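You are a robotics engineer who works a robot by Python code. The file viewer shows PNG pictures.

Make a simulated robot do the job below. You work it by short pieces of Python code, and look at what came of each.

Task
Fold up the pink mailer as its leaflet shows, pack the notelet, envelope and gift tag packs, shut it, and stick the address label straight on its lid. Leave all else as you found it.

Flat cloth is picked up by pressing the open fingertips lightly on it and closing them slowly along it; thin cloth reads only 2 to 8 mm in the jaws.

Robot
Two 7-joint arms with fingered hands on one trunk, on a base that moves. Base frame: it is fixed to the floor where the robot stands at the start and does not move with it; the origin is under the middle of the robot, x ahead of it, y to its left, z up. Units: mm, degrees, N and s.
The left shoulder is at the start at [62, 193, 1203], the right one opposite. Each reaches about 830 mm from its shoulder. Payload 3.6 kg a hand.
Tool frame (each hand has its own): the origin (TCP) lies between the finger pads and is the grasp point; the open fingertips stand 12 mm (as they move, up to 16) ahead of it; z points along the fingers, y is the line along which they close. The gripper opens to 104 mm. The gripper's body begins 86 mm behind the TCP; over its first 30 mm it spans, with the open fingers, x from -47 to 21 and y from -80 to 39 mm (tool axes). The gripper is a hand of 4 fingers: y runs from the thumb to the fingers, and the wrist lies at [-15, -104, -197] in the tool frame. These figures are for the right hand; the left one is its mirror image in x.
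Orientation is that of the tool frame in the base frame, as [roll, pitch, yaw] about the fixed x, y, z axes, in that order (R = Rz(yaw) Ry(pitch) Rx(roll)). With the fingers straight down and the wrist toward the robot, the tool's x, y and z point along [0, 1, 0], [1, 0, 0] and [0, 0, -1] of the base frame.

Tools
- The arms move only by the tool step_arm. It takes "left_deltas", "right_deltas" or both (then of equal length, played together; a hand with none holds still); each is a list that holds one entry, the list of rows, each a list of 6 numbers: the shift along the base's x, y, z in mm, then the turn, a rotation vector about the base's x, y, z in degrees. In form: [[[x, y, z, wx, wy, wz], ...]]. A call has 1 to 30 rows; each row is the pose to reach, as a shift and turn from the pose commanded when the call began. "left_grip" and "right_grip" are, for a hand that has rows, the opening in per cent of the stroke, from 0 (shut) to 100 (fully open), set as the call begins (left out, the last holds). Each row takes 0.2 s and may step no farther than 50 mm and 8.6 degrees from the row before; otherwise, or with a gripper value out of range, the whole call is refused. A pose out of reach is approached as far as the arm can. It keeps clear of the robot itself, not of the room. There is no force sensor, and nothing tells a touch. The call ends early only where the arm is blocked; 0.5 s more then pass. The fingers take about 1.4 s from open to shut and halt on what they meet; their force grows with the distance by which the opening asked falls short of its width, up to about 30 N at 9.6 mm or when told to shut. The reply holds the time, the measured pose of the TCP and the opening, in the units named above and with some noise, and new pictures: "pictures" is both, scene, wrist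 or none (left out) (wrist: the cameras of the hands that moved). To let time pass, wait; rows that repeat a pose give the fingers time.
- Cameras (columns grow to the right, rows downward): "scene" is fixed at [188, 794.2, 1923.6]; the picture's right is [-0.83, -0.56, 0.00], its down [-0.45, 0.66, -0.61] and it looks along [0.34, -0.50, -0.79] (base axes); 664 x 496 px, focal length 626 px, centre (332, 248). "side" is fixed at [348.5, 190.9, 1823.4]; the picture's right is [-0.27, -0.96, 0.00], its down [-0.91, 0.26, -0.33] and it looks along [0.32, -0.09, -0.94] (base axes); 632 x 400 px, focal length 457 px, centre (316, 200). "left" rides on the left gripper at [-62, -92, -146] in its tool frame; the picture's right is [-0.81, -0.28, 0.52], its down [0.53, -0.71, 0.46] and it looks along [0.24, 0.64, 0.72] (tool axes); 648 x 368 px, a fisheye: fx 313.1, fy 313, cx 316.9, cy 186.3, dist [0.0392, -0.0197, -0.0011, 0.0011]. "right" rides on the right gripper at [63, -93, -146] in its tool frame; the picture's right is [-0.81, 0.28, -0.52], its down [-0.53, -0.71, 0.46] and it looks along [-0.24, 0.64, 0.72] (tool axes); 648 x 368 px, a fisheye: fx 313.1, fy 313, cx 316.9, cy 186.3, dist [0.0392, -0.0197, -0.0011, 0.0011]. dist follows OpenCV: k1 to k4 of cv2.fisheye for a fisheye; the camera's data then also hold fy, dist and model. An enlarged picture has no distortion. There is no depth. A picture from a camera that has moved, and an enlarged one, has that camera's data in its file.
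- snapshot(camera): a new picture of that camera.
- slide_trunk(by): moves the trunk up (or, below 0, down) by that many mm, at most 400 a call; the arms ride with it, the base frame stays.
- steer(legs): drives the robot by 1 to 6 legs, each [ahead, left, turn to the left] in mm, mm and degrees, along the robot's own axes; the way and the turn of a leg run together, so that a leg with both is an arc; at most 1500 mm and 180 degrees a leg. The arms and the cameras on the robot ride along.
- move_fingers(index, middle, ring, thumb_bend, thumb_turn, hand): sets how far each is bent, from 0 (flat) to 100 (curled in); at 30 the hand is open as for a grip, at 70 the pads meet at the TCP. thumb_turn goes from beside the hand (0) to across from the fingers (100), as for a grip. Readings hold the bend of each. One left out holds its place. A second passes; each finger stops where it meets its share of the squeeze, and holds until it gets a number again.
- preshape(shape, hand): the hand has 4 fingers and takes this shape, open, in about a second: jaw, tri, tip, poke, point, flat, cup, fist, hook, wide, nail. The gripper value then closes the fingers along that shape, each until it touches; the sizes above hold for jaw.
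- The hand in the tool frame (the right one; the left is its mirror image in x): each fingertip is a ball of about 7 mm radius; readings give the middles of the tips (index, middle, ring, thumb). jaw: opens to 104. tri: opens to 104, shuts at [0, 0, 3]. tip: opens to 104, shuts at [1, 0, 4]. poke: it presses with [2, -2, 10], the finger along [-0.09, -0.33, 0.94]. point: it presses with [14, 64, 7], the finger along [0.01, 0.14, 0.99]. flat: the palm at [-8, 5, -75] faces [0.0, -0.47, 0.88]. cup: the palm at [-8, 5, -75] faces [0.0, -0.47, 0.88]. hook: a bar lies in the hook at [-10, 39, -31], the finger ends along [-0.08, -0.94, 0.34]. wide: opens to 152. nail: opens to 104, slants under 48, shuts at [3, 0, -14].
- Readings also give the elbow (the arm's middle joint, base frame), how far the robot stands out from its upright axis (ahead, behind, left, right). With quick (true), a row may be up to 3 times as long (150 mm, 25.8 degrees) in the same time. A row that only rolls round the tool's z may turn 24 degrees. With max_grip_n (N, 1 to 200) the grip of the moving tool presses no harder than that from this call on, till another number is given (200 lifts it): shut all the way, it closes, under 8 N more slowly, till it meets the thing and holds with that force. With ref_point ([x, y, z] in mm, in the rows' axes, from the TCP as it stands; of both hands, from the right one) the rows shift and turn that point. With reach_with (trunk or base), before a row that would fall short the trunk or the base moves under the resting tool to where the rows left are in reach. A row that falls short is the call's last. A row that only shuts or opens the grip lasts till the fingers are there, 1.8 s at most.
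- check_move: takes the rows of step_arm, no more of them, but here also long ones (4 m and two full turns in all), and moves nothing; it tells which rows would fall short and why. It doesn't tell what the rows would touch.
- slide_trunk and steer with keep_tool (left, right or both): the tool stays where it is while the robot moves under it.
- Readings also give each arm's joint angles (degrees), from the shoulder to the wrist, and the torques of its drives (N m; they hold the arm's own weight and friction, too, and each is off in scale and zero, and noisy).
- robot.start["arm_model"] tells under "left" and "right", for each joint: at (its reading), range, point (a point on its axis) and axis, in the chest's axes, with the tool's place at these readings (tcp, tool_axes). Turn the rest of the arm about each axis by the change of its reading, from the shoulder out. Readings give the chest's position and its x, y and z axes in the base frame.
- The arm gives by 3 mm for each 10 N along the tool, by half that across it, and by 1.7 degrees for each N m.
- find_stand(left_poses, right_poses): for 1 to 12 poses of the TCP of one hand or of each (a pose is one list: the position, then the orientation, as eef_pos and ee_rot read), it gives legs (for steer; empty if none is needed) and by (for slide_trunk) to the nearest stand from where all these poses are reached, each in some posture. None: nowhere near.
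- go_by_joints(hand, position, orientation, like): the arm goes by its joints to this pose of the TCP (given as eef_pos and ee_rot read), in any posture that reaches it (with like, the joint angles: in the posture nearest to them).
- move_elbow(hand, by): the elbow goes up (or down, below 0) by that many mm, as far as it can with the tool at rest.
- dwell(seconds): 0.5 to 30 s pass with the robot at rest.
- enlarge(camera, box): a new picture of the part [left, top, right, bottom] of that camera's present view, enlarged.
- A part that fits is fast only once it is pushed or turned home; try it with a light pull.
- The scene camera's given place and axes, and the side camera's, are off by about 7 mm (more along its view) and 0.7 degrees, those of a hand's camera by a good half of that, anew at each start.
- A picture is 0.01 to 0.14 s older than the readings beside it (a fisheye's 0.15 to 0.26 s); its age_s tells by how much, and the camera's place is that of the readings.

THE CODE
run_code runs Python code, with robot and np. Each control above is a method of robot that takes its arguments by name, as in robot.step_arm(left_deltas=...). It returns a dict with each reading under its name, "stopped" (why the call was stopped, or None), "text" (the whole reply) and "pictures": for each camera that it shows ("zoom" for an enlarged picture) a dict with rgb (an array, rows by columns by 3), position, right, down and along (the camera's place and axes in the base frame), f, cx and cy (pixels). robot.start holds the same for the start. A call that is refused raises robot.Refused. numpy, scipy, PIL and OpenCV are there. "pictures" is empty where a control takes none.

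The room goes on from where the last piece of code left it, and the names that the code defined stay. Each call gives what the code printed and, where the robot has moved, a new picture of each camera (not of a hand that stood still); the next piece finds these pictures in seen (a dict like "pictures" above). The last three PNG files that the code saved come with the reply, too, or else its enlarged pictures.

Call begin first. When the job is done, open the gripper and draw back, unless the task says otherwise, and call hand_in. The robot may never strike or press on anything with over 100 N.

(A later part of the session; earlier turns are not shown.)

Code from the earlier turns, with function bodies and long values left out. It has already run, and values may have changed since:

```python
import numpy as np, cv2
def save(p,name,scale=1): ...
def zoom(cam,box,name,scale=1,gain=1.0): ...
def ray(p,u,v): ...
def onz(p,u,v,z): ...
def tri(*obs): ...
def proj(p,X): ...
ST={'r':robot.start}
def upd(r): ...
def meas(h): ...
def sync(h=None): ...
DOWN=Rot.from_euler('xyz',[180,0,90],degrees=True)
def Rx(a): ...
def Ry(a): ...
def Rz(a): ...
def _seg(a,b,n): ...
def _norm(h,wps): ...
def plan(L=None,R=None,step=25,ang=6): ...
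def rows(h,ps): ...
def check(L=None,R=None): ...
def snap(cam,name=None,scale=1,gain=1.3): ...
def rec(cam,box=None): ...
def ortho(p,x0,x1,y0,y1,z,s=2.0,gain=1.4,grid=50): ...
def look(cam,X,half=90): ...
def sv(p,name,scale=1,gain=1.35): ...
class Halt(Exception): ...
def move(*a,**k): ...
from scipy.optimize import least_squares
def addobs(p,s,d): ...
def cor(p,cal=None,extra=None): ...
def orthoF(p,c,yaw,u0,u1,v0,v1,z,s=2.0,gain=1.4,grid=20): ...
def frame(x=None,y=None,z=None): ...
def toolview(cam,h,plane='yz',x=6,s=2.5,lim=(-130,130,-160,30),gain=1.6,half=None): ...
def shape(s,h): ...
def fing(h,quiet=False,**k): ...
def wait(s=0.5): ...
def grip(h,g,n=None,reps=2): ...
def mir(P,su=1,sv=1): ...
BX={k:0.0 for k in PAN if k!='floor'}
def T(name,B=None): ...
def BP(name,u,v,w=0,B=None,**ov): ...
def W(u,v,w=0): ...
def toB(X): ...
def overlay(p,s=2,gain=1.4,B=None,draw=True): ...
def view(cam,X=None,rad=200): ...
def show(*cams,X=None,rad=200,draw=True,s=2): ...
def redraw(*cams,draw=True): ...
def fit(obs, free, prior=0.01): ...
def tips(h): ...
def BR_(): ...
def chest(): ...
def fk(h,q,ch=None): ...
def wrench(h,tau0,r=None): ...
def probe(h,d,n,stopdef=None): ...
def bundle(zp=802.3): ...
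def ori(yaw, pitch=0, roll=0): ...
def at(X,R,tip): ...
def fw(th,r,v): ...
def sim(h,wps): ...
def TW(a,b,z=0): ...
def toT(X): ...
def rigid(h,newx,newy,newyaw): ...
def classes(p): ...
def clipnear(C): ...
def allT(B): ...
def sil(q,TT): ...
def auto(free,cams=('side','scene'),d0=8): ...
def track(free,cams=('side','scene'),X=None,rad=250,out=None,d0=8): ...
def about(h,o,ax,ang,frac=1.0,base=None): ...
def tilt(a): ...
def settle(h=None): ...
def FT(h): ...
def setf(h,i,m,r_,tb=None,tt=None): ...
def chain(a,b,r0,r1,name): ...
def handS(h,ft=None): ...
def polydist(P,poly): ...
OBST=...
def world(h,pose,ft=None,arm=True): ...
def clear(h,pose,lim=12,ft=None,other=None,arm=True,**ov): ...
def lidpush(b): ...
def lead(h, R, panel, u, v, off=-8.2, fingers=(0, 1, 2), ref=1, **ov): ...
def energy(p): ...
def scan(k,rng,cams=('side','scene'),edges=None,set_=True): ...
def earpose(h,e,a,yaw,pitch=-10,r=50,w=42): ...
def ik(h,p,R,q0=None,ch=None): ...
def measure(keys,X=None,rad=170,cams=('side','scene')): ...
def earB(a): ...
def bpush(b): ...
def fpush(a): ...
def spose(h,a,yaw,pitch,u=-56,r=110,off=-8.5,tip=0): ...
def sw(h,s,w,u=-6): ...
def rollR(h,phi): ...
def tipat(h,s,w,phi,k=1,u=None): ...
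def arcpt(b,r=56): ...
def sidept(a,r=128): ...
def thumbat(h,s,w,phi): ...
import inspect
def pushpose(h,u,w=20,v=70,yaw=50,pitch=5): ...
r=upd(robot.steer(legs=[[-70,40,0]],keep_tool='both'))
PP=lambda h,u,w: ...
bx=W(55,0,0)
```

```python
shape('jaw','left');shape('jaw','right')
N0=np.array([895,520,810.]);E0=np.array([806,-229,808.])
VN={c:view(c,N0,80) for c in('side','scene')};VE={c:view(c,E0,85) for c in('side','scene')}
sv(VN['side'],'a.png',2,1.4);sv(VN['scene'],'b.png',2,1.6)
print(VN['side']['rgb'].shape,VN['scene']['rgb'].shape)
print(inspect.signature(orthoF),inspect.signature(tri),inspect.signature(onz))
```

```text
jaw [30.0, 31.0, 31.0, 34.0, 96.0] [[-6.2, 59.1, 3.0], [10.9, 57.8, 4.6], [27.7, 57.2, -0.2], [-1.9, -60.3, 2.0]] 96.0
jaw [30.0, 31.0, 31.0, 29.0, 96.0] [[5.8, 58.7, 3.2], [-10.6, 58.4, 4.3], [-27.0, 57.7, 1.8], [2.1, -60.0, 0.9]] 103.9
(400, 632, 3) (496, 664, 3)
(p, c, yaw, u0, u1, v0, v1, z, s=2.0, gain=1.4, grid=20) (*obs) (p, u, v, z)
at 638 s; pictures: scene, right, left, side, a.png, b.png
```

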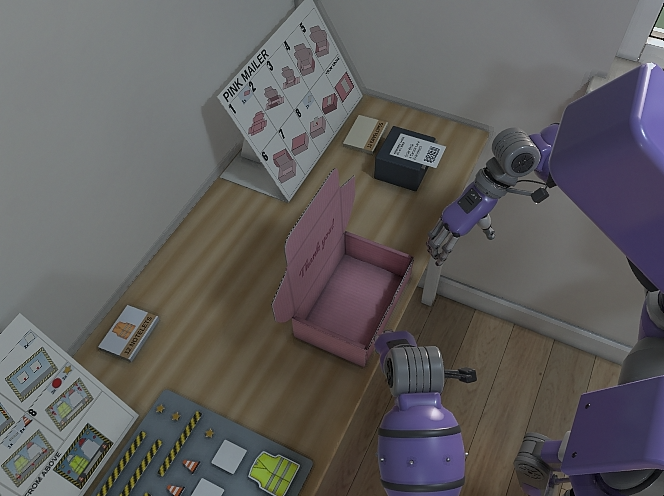

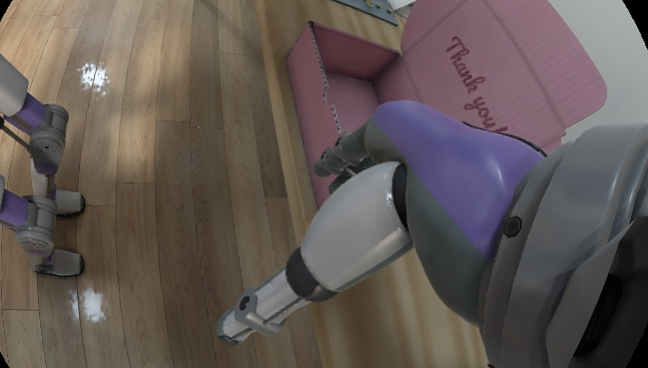

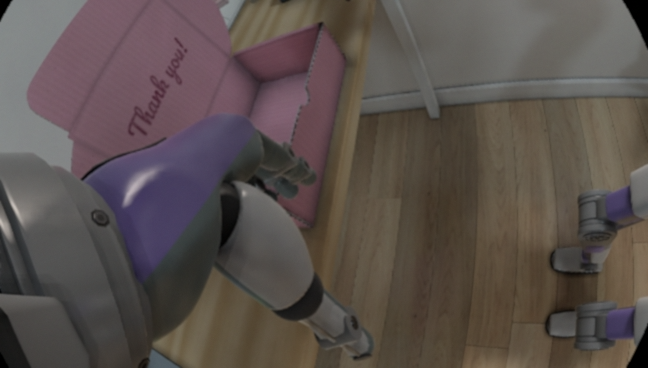

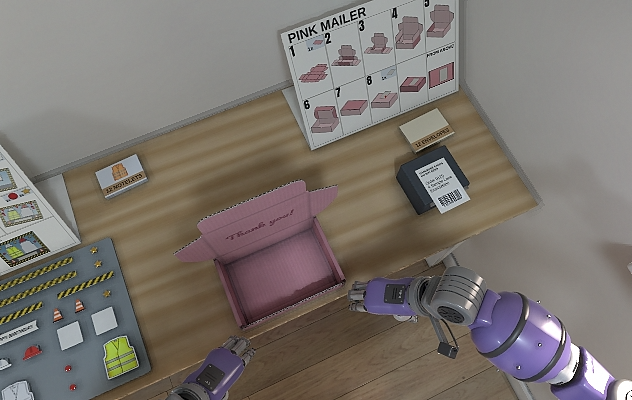

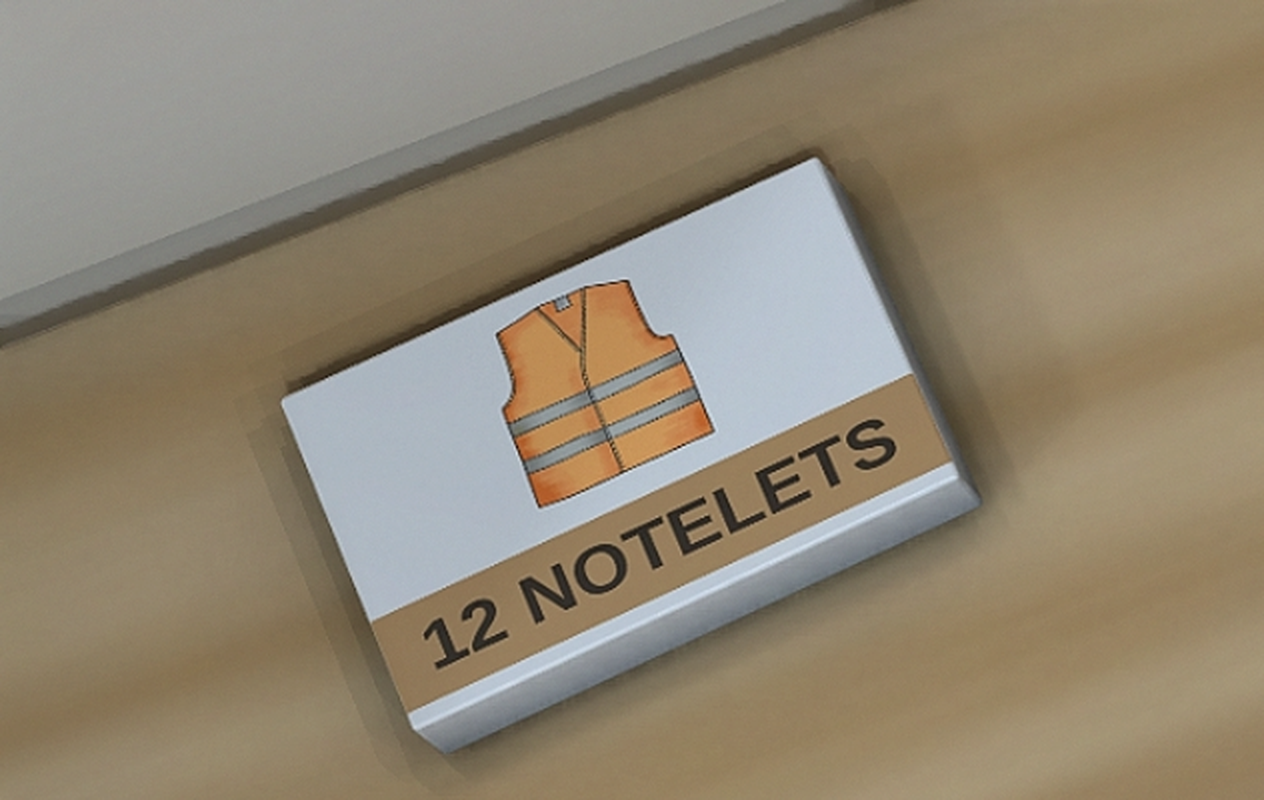

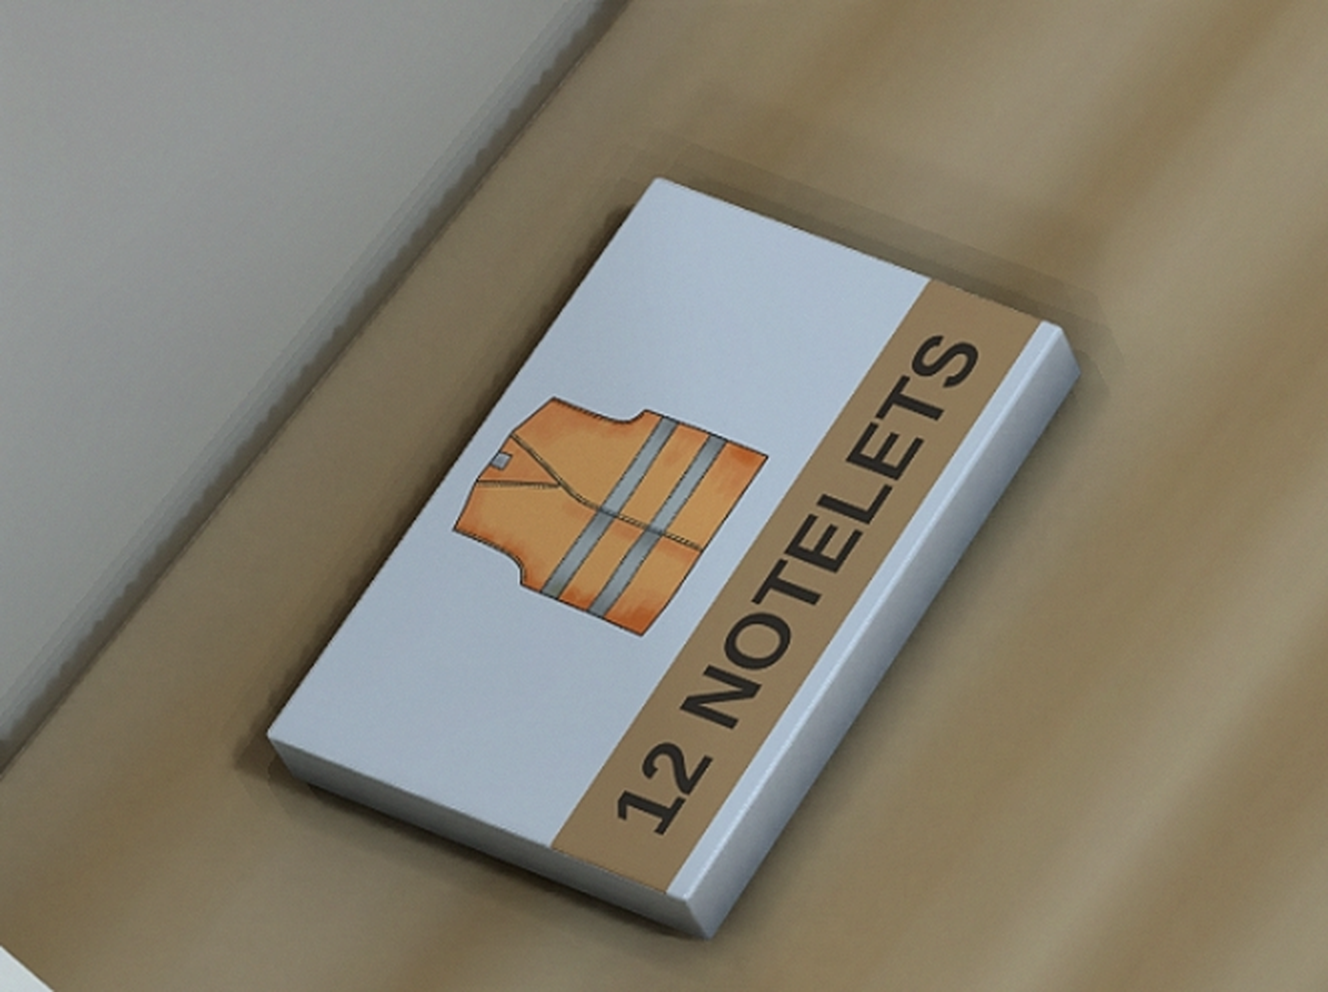

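```python
def cub(P,i):
    # P: x,y,z0,yaw,D(depth),L(length),H ; corner code like 'BLt'
    x,y,z0,yaw,D,L,H=P
    return np.array([x,y,z0])+Rz(yaw).apply([D/2*(1 if i[0]=='B' else -1),L/2*(1 if i[1]=='L' else -1),H if i[2]=='t' else 0])
def fitcub(obs,P0,fixz=None):
    def f(P):
        r=[]
        for p,s,i,px,py in obs: r+=list(proj(cor(p),cub(P,i))[0]*s-[px,py])
        if fixz is not None: r.append((P[2]-fixz)*20)
        return np.array(r)
    s=least_squares(f,P0);print('cub',s.x.round(1),'T',toT(s.x[:3]).round(1),'res',s.fun.round(0));return s.x
a,b=VN['side'],VN['scene']
NP=fitcub([(a,2,'BLt',280,400),(a,2,'BRt',817,155),(a,2,'FRt',960,474),(a,2,'FLt',415,729),(a,2,'FLb',448,755),(a,2,'FRb',983,503),
 (b,2,'BRt',658,176),(b,2,'FRt',1062,327),(b,2,'FLt',685,903),(b,2,'BLt',266,736),(b,2,'FLb',709,941),(b,2,'FRb',1082,372),(b,2,'BLb',296,779)],[895,520,800,12,74,105,18])
for p,px in((a,(0,347)),(a,(915,0)),(b,(0,778)),(b,(632,0))): print(toT(onz(cor(p),px[0]/2,px[1]/2,NP[2])).round(1))
sv(VE['side'],'a.png',2,1.4);sv(VE['scene'],'b.png',2,1.6)
```

```text
cub [889.4 523.9 800.2  12.4  73.4 104.6  13.4] T [956.6 387.9 800.2] res [-0. -3. -1. -2. -1. -1. -1. -2. -3. -3.  1. -2.  0.  2.  1.  1.  2. -0.  2.  1.  2.  2.  2.  0.  0. -0.]
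[1029.4  491.6  800.2]
[1028.6  314.3  800.2]
[1030.2  461.8  800.2]
[1029.6  308.   800.2]
at 638 s; pictures: a.png, b.png
```

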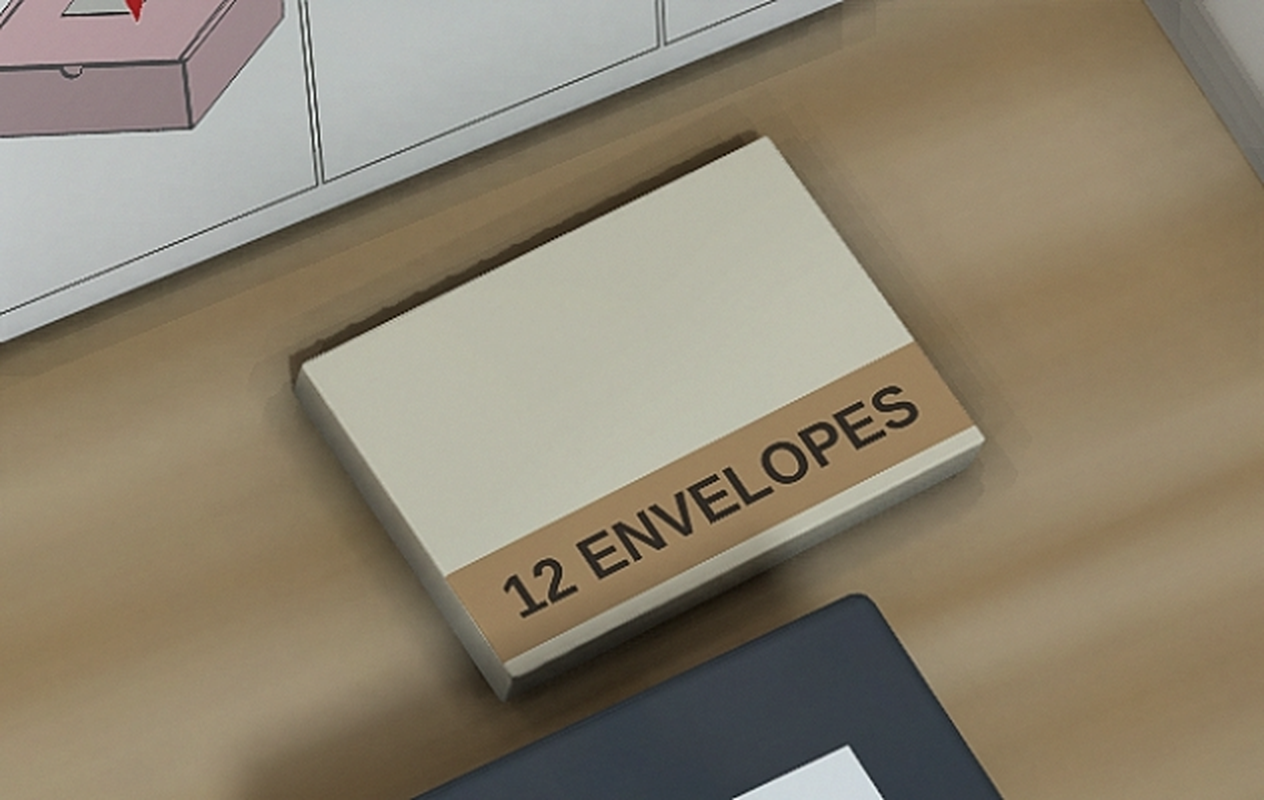

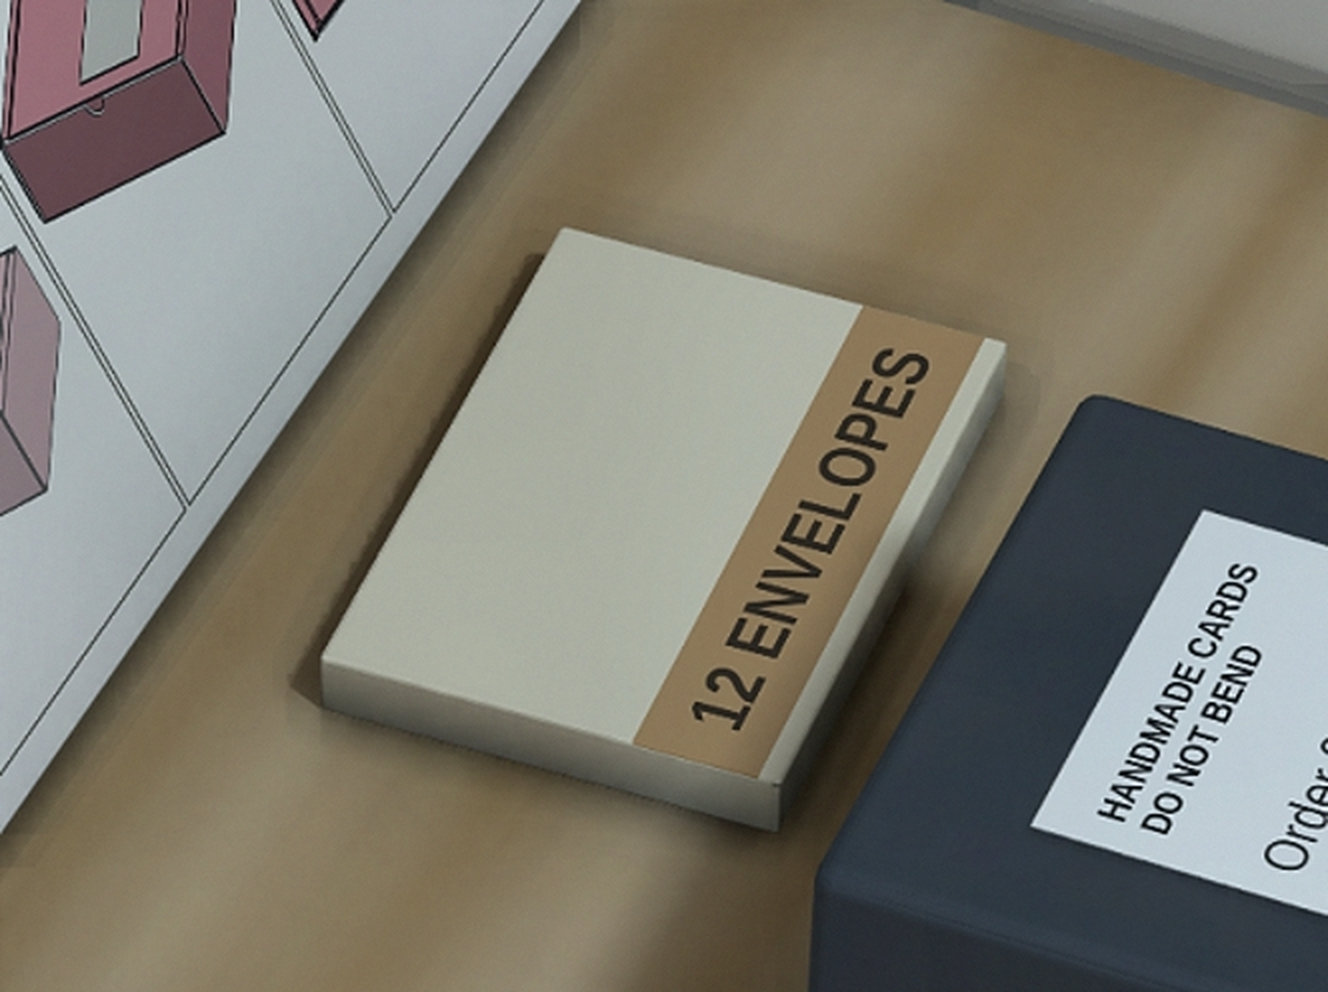

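```python
a,b=VE['side'],VE['scene']
EP=fitcub([(a,2,'BLt',301,361),(a,2,'BRt',768,135),(a,2,'FRt',987,439),(a,2,'FLt',513,678),(a,2,'FLb',505,703),
 (b,2,'BRt',563,226),(b,2,'FRt',1007,342),(b,2,'FLt',780,785),(b,2,'BLt',321,658),(b,2,'FLb',779,832),(b,2,'BLb',323,707)],[806,-229,800,12,80,114,14])
print('corners',[toT(cub(EP,i)).round(0).tolist() for i in('BLt','BRt','FRt','FLt')])
for p,px in((a,(0,343)),(a,(842,0)),(b,(0,833)),(b,(582,0)),(a,(1142,0)),(a,(1264,188)),(b,(945,0)),(b,(1328,117))): print(toT(onz(cor(p),px[0]/2,px[1]/2,800.3)).round(1))
for nm,o in(('disp BR top',((a,865/2,592/2),(b,1088/2,393/2))),):
    print(nm,toT(tri(*[(cor(p),u,v) for p,u,v in o])[0] if isinstance(tri(*[(cor(p),u,v) for p,u,v in o]),tuple) else tri(*[(cor(p),u,v) for p,u,v in o])))
def eul(R): return R.as_euler('xyz',degrees=True).tolist()
def pz(p,R): return [float(x) for x in p]+eul(R)
RN=Rz(NP[3])*DOWN;RE=Rz(EP[3])*DOWN
r=robot.find_stand(left_poses=[pz([NP[0],NP[1],812],RN),pz([NP[0]-10,NP[1],900],RN)]);print(r['text'])
r=robot.find_stand(right_poses=[pz([EP[0],EP[1],812],RE),pz([EP[0]-10,EP[1],920],RE)]);print(r['text'])
r=robot.find_stand(left_poses=[pz([EP[0],EP[1],812],RE),pz([EP[0]-10,EP[1],920],RE)]);print(r['text'])
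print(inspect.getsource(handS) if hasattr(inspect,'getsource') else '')
```

```text
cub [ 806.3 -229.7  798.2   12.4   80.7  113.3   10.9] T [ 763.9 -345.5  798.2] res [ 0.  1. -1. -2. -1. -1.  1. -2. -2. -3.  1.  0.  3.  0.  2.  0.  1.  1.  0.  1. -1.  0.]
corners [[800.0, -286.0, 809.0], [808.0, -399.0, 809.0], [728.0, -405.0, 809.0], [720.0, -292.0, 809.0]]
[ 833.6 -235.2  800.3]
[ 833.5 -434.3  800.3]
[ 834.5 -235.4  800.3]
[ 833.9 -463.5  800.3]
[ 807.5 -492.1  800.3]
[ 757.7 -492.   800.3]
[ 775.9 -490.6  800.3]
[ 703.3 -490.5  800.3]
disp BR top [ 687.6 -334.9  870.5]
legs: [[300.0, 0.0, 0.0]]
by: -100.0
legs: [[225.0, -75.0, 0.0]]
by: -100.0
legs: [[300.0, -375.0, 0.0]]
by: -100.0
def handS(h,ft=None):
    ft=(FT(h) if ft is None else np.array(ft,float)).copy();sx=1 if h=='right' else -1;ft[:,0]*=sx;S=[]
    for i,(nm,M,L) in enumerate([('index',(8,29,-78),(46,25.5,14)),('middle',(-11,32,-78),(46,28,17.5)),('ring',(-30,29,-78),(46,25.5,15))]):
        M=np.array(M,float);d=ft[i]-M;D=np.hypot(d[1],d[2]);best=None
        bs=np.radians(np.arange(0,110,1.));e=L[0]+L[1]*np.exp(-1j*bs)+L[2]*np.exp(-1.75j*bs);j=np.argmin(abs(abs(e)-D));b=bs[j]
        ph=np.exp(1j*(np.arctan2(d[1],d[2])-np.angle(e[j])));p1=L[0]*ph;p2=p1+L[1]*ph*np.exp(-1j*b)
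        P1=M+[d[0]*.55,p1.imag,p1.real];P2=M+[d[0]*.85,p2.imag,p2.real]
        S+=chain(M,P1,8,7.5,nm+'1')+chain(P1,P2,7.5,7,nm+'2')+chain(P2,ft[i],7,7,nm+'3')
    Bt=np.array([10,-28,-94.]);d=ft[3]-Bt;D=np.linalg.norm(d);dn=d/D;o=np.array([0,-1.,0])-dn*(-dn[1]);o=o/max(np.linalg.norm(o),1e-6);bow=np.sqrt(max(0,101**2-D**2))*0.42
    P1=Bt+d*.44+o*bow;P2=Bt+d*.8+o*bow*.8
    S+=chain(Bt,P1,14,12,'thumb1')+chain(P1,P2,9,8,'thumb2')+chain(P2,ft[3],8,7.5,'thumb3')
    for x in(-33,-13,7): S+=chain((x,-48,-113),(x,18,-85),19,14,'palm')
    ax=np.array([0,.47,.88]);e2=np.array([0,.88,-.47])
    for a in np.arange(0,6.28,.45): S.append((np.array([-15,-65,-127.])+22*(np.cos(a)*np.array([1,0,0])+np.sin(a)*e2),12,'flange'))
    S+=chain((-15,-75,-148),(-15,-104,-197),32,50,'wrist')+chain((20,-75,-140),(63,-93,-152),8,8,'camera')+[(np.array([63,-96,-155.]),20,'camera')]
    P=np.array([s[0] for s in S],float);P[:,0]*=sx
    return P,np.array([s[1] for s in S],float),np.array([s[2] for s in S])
at 638 s; pictures: scene, side
```

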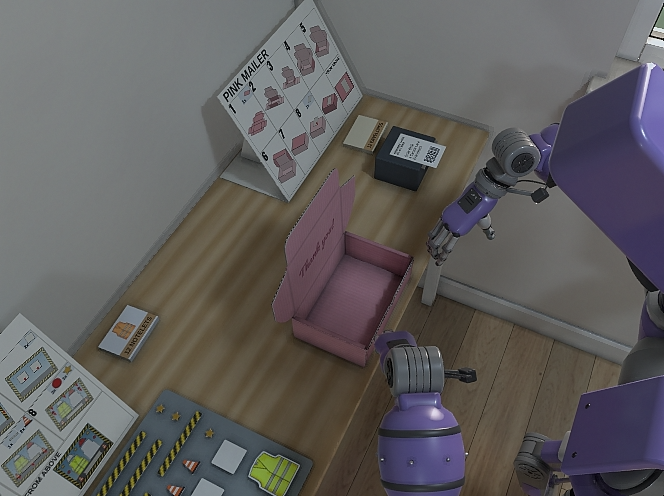

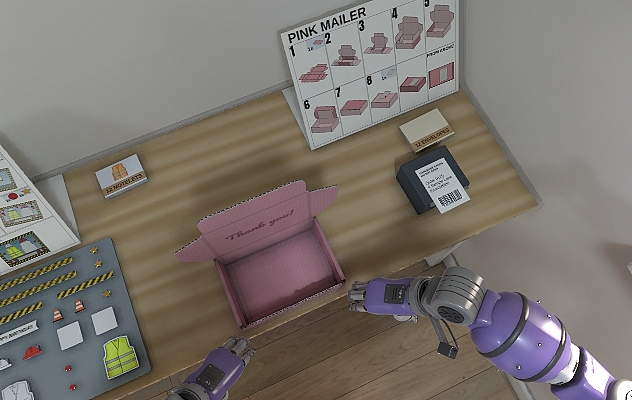

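```python
def base():
    x,y,h=ST['r']['robot x, y, heading'];return np.array([x,y,0.]),Rz(h)
def RW(f,l,z): o,R=base();return o+R.apply([f,l,z])
def toR(X): o,R=base();return R.inv().apply(np.array(X)-o)
def rori(yaw,pitch=0,roll=0): return base()[1]*Rz(yaw)*Ry(pitch)*Rx(roll)*DOWN
for h in('left','right'):
    pts=fk(h,np.array(ST['r'][h+'_joint angles']))[2];print(h,[toR(p).round(0).tolist() for p in pts],ST['r'][h+'_joint angles'])
    print(robot.start[h+'_eef_pos'],robot.start[h+'_ee_rot'],robot.start[h+'_joint angles'],[j['range'] for j in robot.start['arm_model'][h]['joints']] if 'joints' in robot.start['arm_model'][h] else robot.start['arm_model'][h].keys())
print(robot.start['stands out'],robot.start['chest position'],robot.start['chest axes'])
PK=[(RW(330,-250,900),rori(75,10)),(RW(200,-270,760),rori(75,35)),(RW(70,-270,660),rori(70,45))]
sim('right',PK);check(R=PK)
```

```text
left [[55.0, 123.0, 1229.0], [55.0, 191.0, 1229.0], [89.0, 247.0, 1162.0], [194.0, 364.0, 1008.0], [259.0, 297.0, 1034.0], [346.0, 144.0, 1121.0], [362.0, 121.0, 1074.0]] [50.0, 37.1, -40.4, 128.6, 49.1, -84.6, 5.3]
[450.4, 218.5, 1057.8] [180.0, 0.0, 90.0] [65.9, 42.9, -15.9, 133.8, 47.7, -114.7, 42.7] dict_keys(['at', 'range', 'point', 'axis', 'slides', 'tcp', 'tool_axes'])
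right [[56.0, -127.0, 1229.0], [56.0, -195.0, 1229.0], [60.0, -277.0, 1185.0], [97.0, -468.0, 1081.0], [189.0, -437.0, 1085.0], [348.0, -329.0, 1122.0], [364.0, -305.0, 1075.0]] [26.5, 62.1, -9.9, 123.0, 75.5, -70.9, -22.3]
[456.7, -163.7, 1001.6] [-179.9, 0.0, 90.1] [58.5, 30.9, -21.8, 133.8, 29.9, -114.5, 40.1] dict_keys(['at', 'range', 'point', 'axis', 'slides', 'tcp', 'tool_axes'])
[532.0, 260.0, 475.0, 416.0] [43.5, -0.4, 1212.2] [[0.9062, 0.0, -0.4228], [0.0, 1.0, 0.0], [0.4228, 0.0, 0.9062]]
[ 22.  67. -11. 127.  81. -74. -38.] 0.0 elbow [ 143.2 -232.5 1099.2] wrist [ 362.4  -43.8 1112.4]
[  5.  58. -30. 131.  35. -79. -25.] 0.0 elbow [  84.9 -213.3 1051.8] wrist [248.7  14.8 981.5]
[ -9.  47. -40. 118.   7. -72. -14.] 0.0 elbow [  11.  -183.  1024.6] wrist [130.2  33.3 873.4]
every row is in reach
right fingertips at the last pose, as now bent (base frame): [[104.0, 13.0, 615.0], [120.0, 8.0, 615.0], [136.0, 6.0, 617.0], [89.0, -69.0, 701.0]]
at 638 s; pictures: scene, side
```

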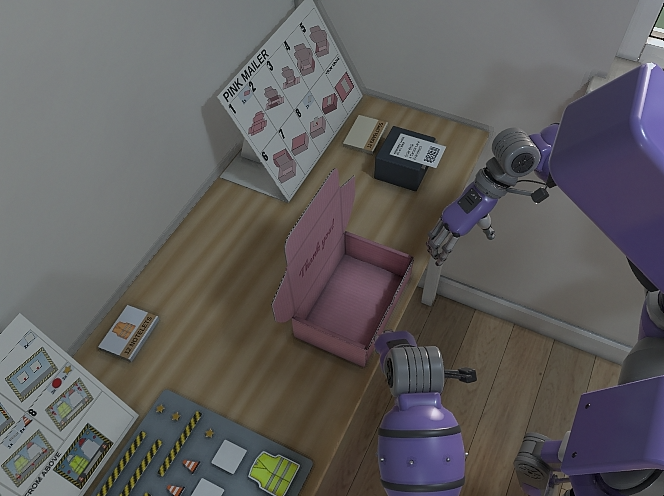

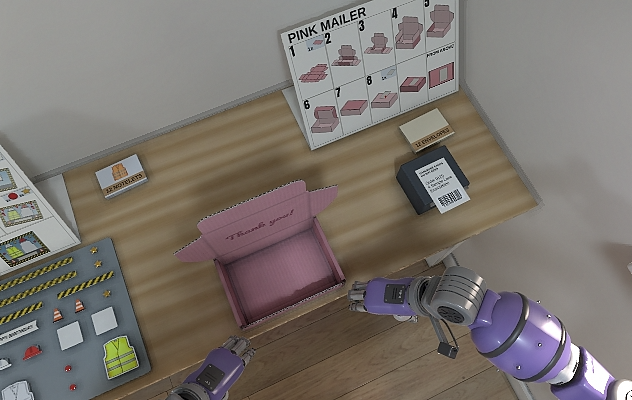

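```python
PK=[(RW(330,-270,900),rori(60,10)),(RW(190,-310,760),rori(50,30)),(RW(20,-330,650),rori(35,45))]
sim('right',PK);check(R=PK)
LW=[(RW(470,170,980),rori(-35,0)),(RW(540,175,1000),rori(0,0))]
sim('left',LW);check(L=LW)
for w in LW: clear('left',w,lim=40)
```

```text
[  9.  67.   1. 129.  76. -70. -26.] 0.0 elbow [ 117.3 -239.2 1103.3] wrist [ 346.7  -62.8 1112.4]
[-16.  58.  -4. 129.  41. -68. -14.] 0.0 elbow [  33.5 -227.5 1080.9] wrist [242.6 -52.7 983.1]
[-29.  43. -11. 113.  18. -61.  -5.] 0.0 elbow [ -56.4 -182.  1059.8] wrist [118.1 -60.3 863.4]
every row is in reach
right fingertips at the last pose, as now bent (base frame): [[84.0, -62.0, 605.0], [95.0, -76.0, 605.0], [107.0, -86.0, 607.0], [26.0, -121.0, 691.0]]
[ 53.  46. -25. 121.  56. -83.   9.] 0.0 elbow [ 134.6  659.2 1048.2] wrist [ 354.8  522.4 1177.2]
[ 64.  33. -30. 113.  31. -97.  37.] 0.0 elbow [ 199.1  611.6 1043.6] wrist [ 403.7  476.2 1197.2]
every row is in reach
left fingertips at the last pose, as now bent (base frame): [[568.0, 477.0, 997.0], [567.0, 494.0, 996.0], [566.0, 510.0, 1000.0], [450.0, 468.0, 998.0]]
free
free
at 638 s; pictures: scene, side
```

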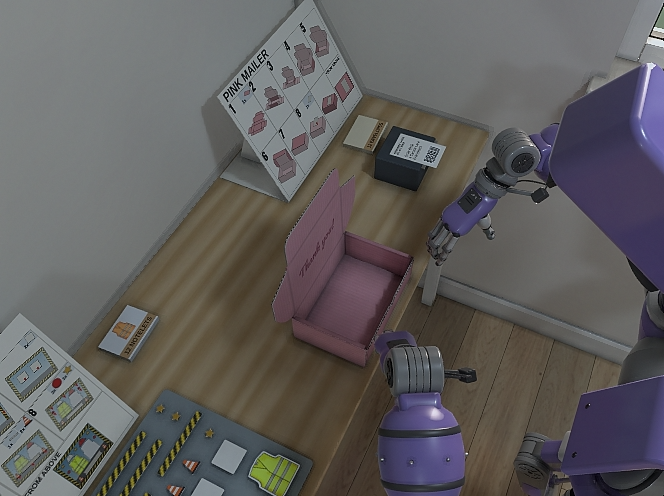

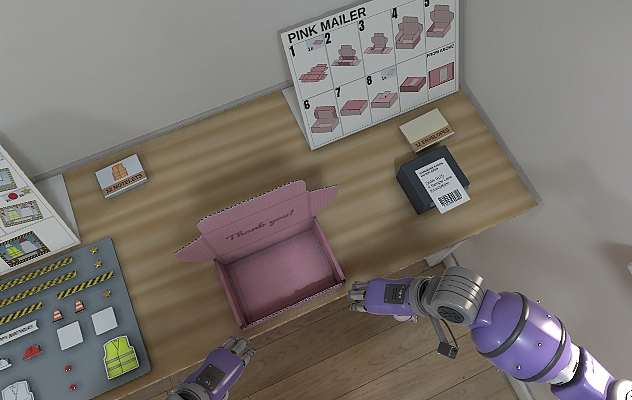

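```python
move(L=LW,step=35,ang=7);move(R=PK,step=35,ang=7)
def st():
    r=ST['r'];o,R=base();print('base T',toT(o)[:2].round(0),r['robot x, y, heading'],'chest',toR(r['chest position']).round(0),'pitch %.1f'%np.degrees(np.arcsin(-r['chest axes'][0][2])),'out',r['stands out'],'travel',r['trunk travel left (down, up)'],r['stopped'] or '')
    for h in('left','right'): print('  ',h,'tcp T',toT(meas(h)[0]).round(0),'elbow T',toT(np.array(r[h+'_elbow'])).round(0))
st()
upd(robot.slide_trunk(by=-100));sync();st()
```

```text
left [509.5 475.5 999.5] err [ 0.3  0.5 -0.5] rot err [0. 0. 0.] w 103.8
right [ 59.5 -91.9 648.6] err [-0.1  1.7 -1.4] rot err [-0.1  0.2 -0.3] w 103.9
base T [ 31. 229.] [-3.3, 231.0, 7.5] chest [  37.   -1. 1234.] pitch 22.5 out [616.0, 260.0, 432.0, 488.0] travel [-457.0, 80.0] 
   left tcp T [ 574.  396. 1000.] elbow T [ 286.  581. 1045.]
   right tcp T [  45. -100.  649.] elbow T [ -68. -181. 1057.]
base T [ 31. 229.] [-3.3, 231.0, 7.5] chest [  60.   -1. 1134.] pitch 31.2 out [616.0, 271.0, 403.0, 494.0] travel [-357.0, 180.0] 
   left tcp T [574. 395. 900.] elbow T [296. 552. 911.]
   right tcp T [  45. -102.  549.] elbow T [ -56. -185.  976.]
at 645 s; pictures: scene, right, left, side
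```

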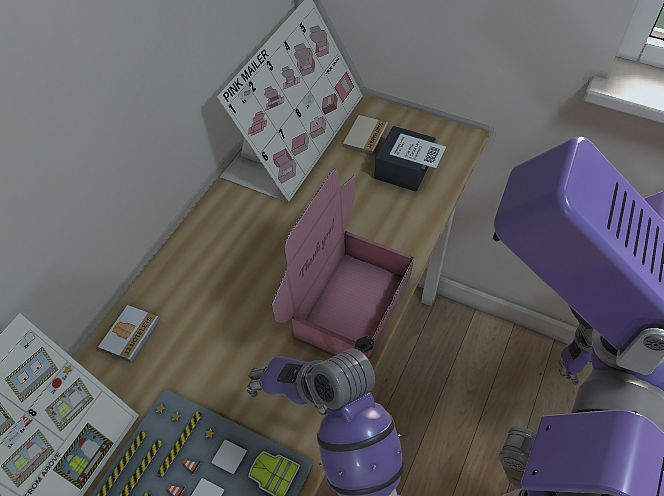

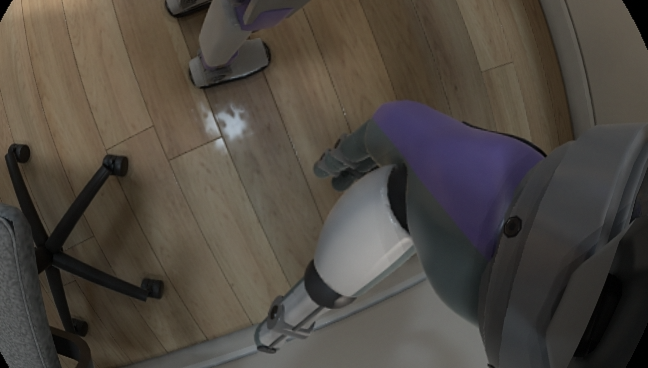

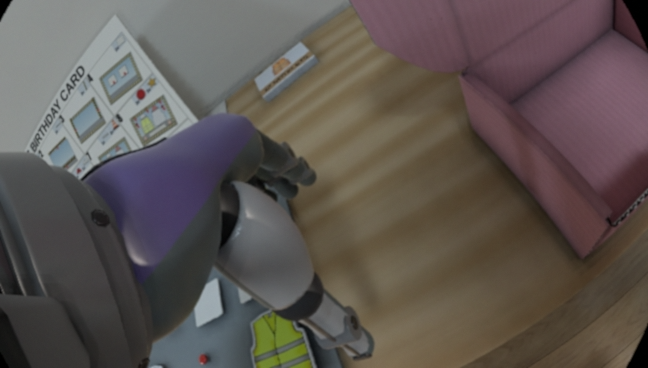

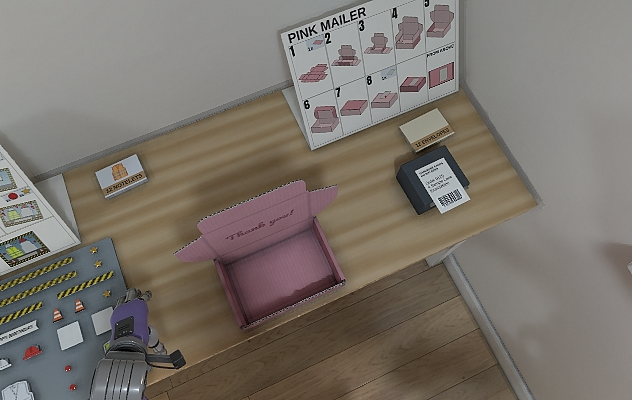

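```python
fw=base()[1].apply([1,0,0])
G=np.array([NP[0],NP[1],812.])
for d in(170,200,230,260):
    q,e=ik('left',G-d*fw,RN);print(d,q.round(0),round(e,1),'elbow',toT(fk('left',q)[2][3]+d*fw).round(0))
print(robot.start['arm_model']['left']['range'])
for wd in(80,84,88,104):
    y=wd/2+7;P,r,nm=handS('left',[[-6,y,3.5],[11,y,4],[28,y,0],[0,-y,2]]);print(wd,'ymax',(P[:,1]+r).max().round(1),nm[(P[:,1]+r).argmax()],P[(P[:,1]+r).argmax()].round(0),'thumb ymin',(P[:,1]-r)[np.char.startswith(nm,'thumb')].min().round(1))
```

```text
170 [ 93.   9. -30.  41.  19. -62.  19.] 0.0 elbow [566. 445. 999.]
200 [ 85.  13. -29.  58.  18. -69.  23.] 0.0 elbow [575. 469. 964.]
230 [ 80.  16. -29.  70.  18. -75.  26.] 0.0 elbow [585. 486. 941.]
260 [ 75.  19. -29.  81.  18. -79.  28.] 0.0 elbow [596. 501. 923.]
[[-66.0, 170.0], [-23.0, 147.0], [-147.0, 147.0], [2.0, 144.0], [-164.0, 164.0], [-115.0, 115.0], [-172.0, 172.0]]
80 ymax 64.2 middle1 [ 11.  57. -39.] thumb ymin -58.7
84 ymax 64.7 middle1 [ 11.  57. -40.] thumb ymin -59.7
88 ymax 65.2 middle1 [ 11.  58. -40.] thumb ymin -60.6
104 ymax 69.9 middle2 [ 11.  63. -13.] thumb ymin -66.5
at 645 s; pictures: none, as the robot has not moved
```

```python
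OBST['backwall']=((1029,1100),(-490,1600),(700,2000));OBST['rightwall']=((-500,1100),(-600,-490),(0,2000))
OBST['leafL']=((843,1030),(525,900),(800,1100))
upd(robot.move_elbow(hand='left',by=60));st()
upd(robot.steer(legs=[[215,0,0.9]]));sync();st()
G=np.array([NP[0],NP[1],812.]);fN=Rz(NP[3]).apply([1,0,0]);lN=Rz(NP[3]).apply([0,1,0])
HV=(G-25*fN-5*lN+[0,0,60],RN)
grip('left',85,200,3)
clear('left',HV,lim=40);clear('left',(G-5*lN,RN),lim=40);sim('left',[HV,(G-5*lN,RN)]);check(L=[HV,(G-5*lN,RN)])
```

```text
base T [ 31. 229.] [-3.3, 231.0, 7.5] chest [  62.   -1. 1132.] pitch 31.3 out [616.0, 272.0, 463.0, 494.0] travel [-357.0, 180.0] 
   left tcp T [574. 396. 899.] elbow T [304. 610. 965.]
   right tcp T [  44. -101.  549.] elbow T [ -57. -188.  972.]
base T [243. 228.] [206.7, 261.2, 8.6] chest [  63.   -2. 1133.] pitch 31.3 out [616.0, 271.0, 463.0, 494.0] travel [-356.0, 180.0] 
   left tcp T [783. 401. 899.] elbow T [513. 612. 966.]
   right tcp T [ 260. -103.  548.] elbow T [ 162. -192.  973.]
left w 92.3 [36.0, 36.0, 36.0, 35.0, 98.0] [[-5.4, 48.7, 6.2], [10.9, 50.7, 4.0], [27.3, 52.6, -0.2], [-0.2, -52.1, 3.2]] 
backwall:middle1 32
table:index3 -2 | backwall:middle1 8
[ 90.  24. -45.  76.  31. -80.  36.] 0.0 elbow [501.2 605.3 988.6] wrist [ 760.9  505.9 1069.2]
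[ 89.  20. -46.  63.  28. -68.  33.] 0.0 elbow [506.8 584.2 978.3] wrist [ 785.3  511.3 1009.2]
every row is in reach
left fingertips at the last pose, as now bent (base frame): [[939.0, 524.0, 807.0], [939.0, 540.0, 809.0], [936.0, 556.0, 812.0], [841.0, 508.0, 809.0]]
at 650 s; pictures: scene, right, left, side
```

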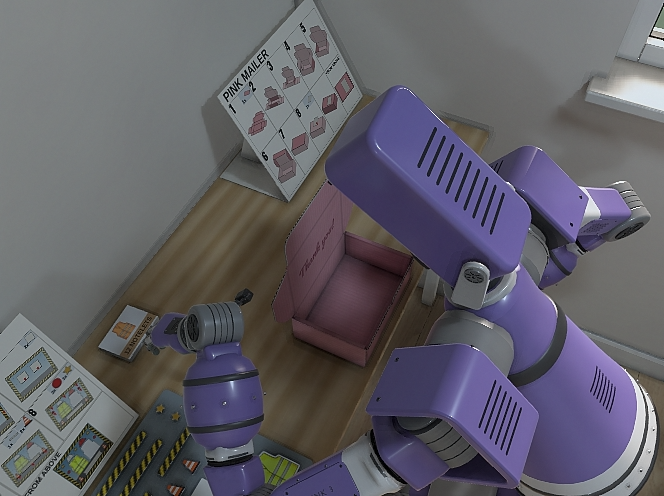

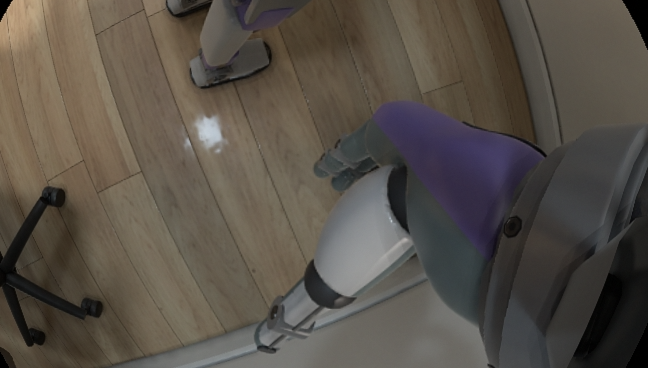

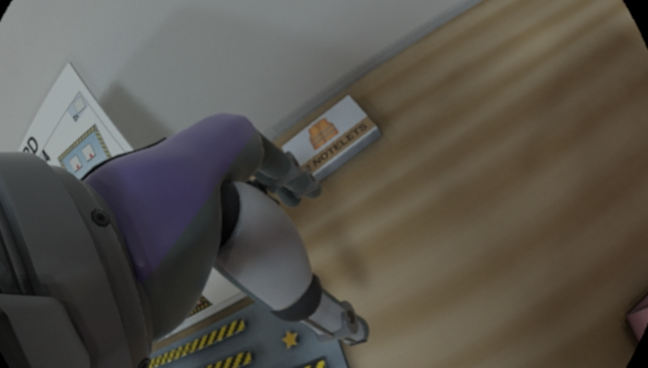

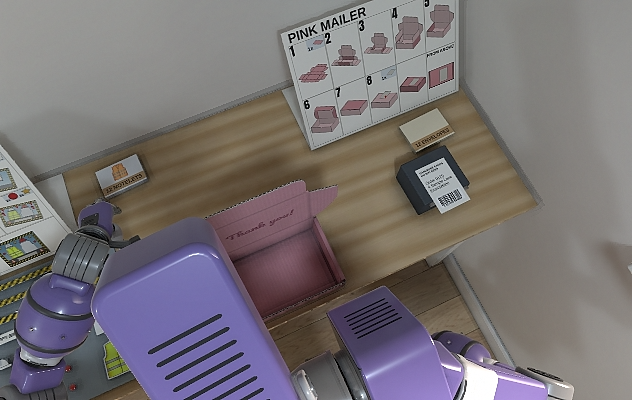

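```python
def lvl(h,yawabs,deg=4): return Rz(yawabs)*Rx(-deg if h=='left' else deg)*DOWN
RN=lvl('left',NP[3]);print((RN.apply(FT('left'))).round(1))
HV=(G-8*fN-3*lN+[0,0,35],RN)
move(L=[(G-40*fN-3*lN+[0,0,70],RN),HV],step=20);wait(0.5)
def drawcub(p,P,name,s=1.5,gain=1.5,extra=()):
    im=np.clip(p['rgb']*gain,0,255).astype(np.uint8);im=cv2.resize(im,None,fx=s,fy=s,interpolation=cv2.INTER_CUBIC);q=cor(p)
    E=[('BLt','BRt'),('BRt','FRt'),('FRt','FLt'),('FLt','BLt'),('FLb','FRb'),('FRb','BRb'),('FLb','BLb')]
    for Pp in ([P] if np.ndim(P)==1 else P):
      for i,j in E:
        for X in np.linspace(cub(Pp,i),cub(Pp,j),25):
            u,v=proj(q,X)[0]*s;cv2.circle(im,(int(u),int(v)),1,(0,255,0),-1)
    for X in extra:
        u,v=proj(q,X)[0]*s;cv2.circle(im,(int(u),int(v)),3,(255,255,0),-1)
    save(im,name)
p=view('left',G,110);drawcub(p,NP,'a.png',extra=list(tips('left'))+[TW(1029,b_,800.3) for b_ in range(280,460,15)])
p=view('scene',G,110);drawcub(p,NP,'b.png',2,extra=list(tips('left')))
print([toT(t).round(1) for t in tips('left')])
```

```text
[[ 48.8   4.8  -5.8]
 [ 47.2  21.2  -4.8]
 [ 45.5  37.9  -1.7]
 [-50.8 -11.6  -3.2]]
left [883.5 518.1 845.9] err [ 1.2 -1.2 -1.1] rot err [ 0.1  0.  -0.4] w 89.6
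[array([1000.9,  380.1,  842.2]), array([999.6, 396.9, 841.1]), array([1000.4,  413.7,  844.1]), array([897.7, 379.3, 842.4])]
at 653 s; pictures: scene, left, side, a.png, b.png
```

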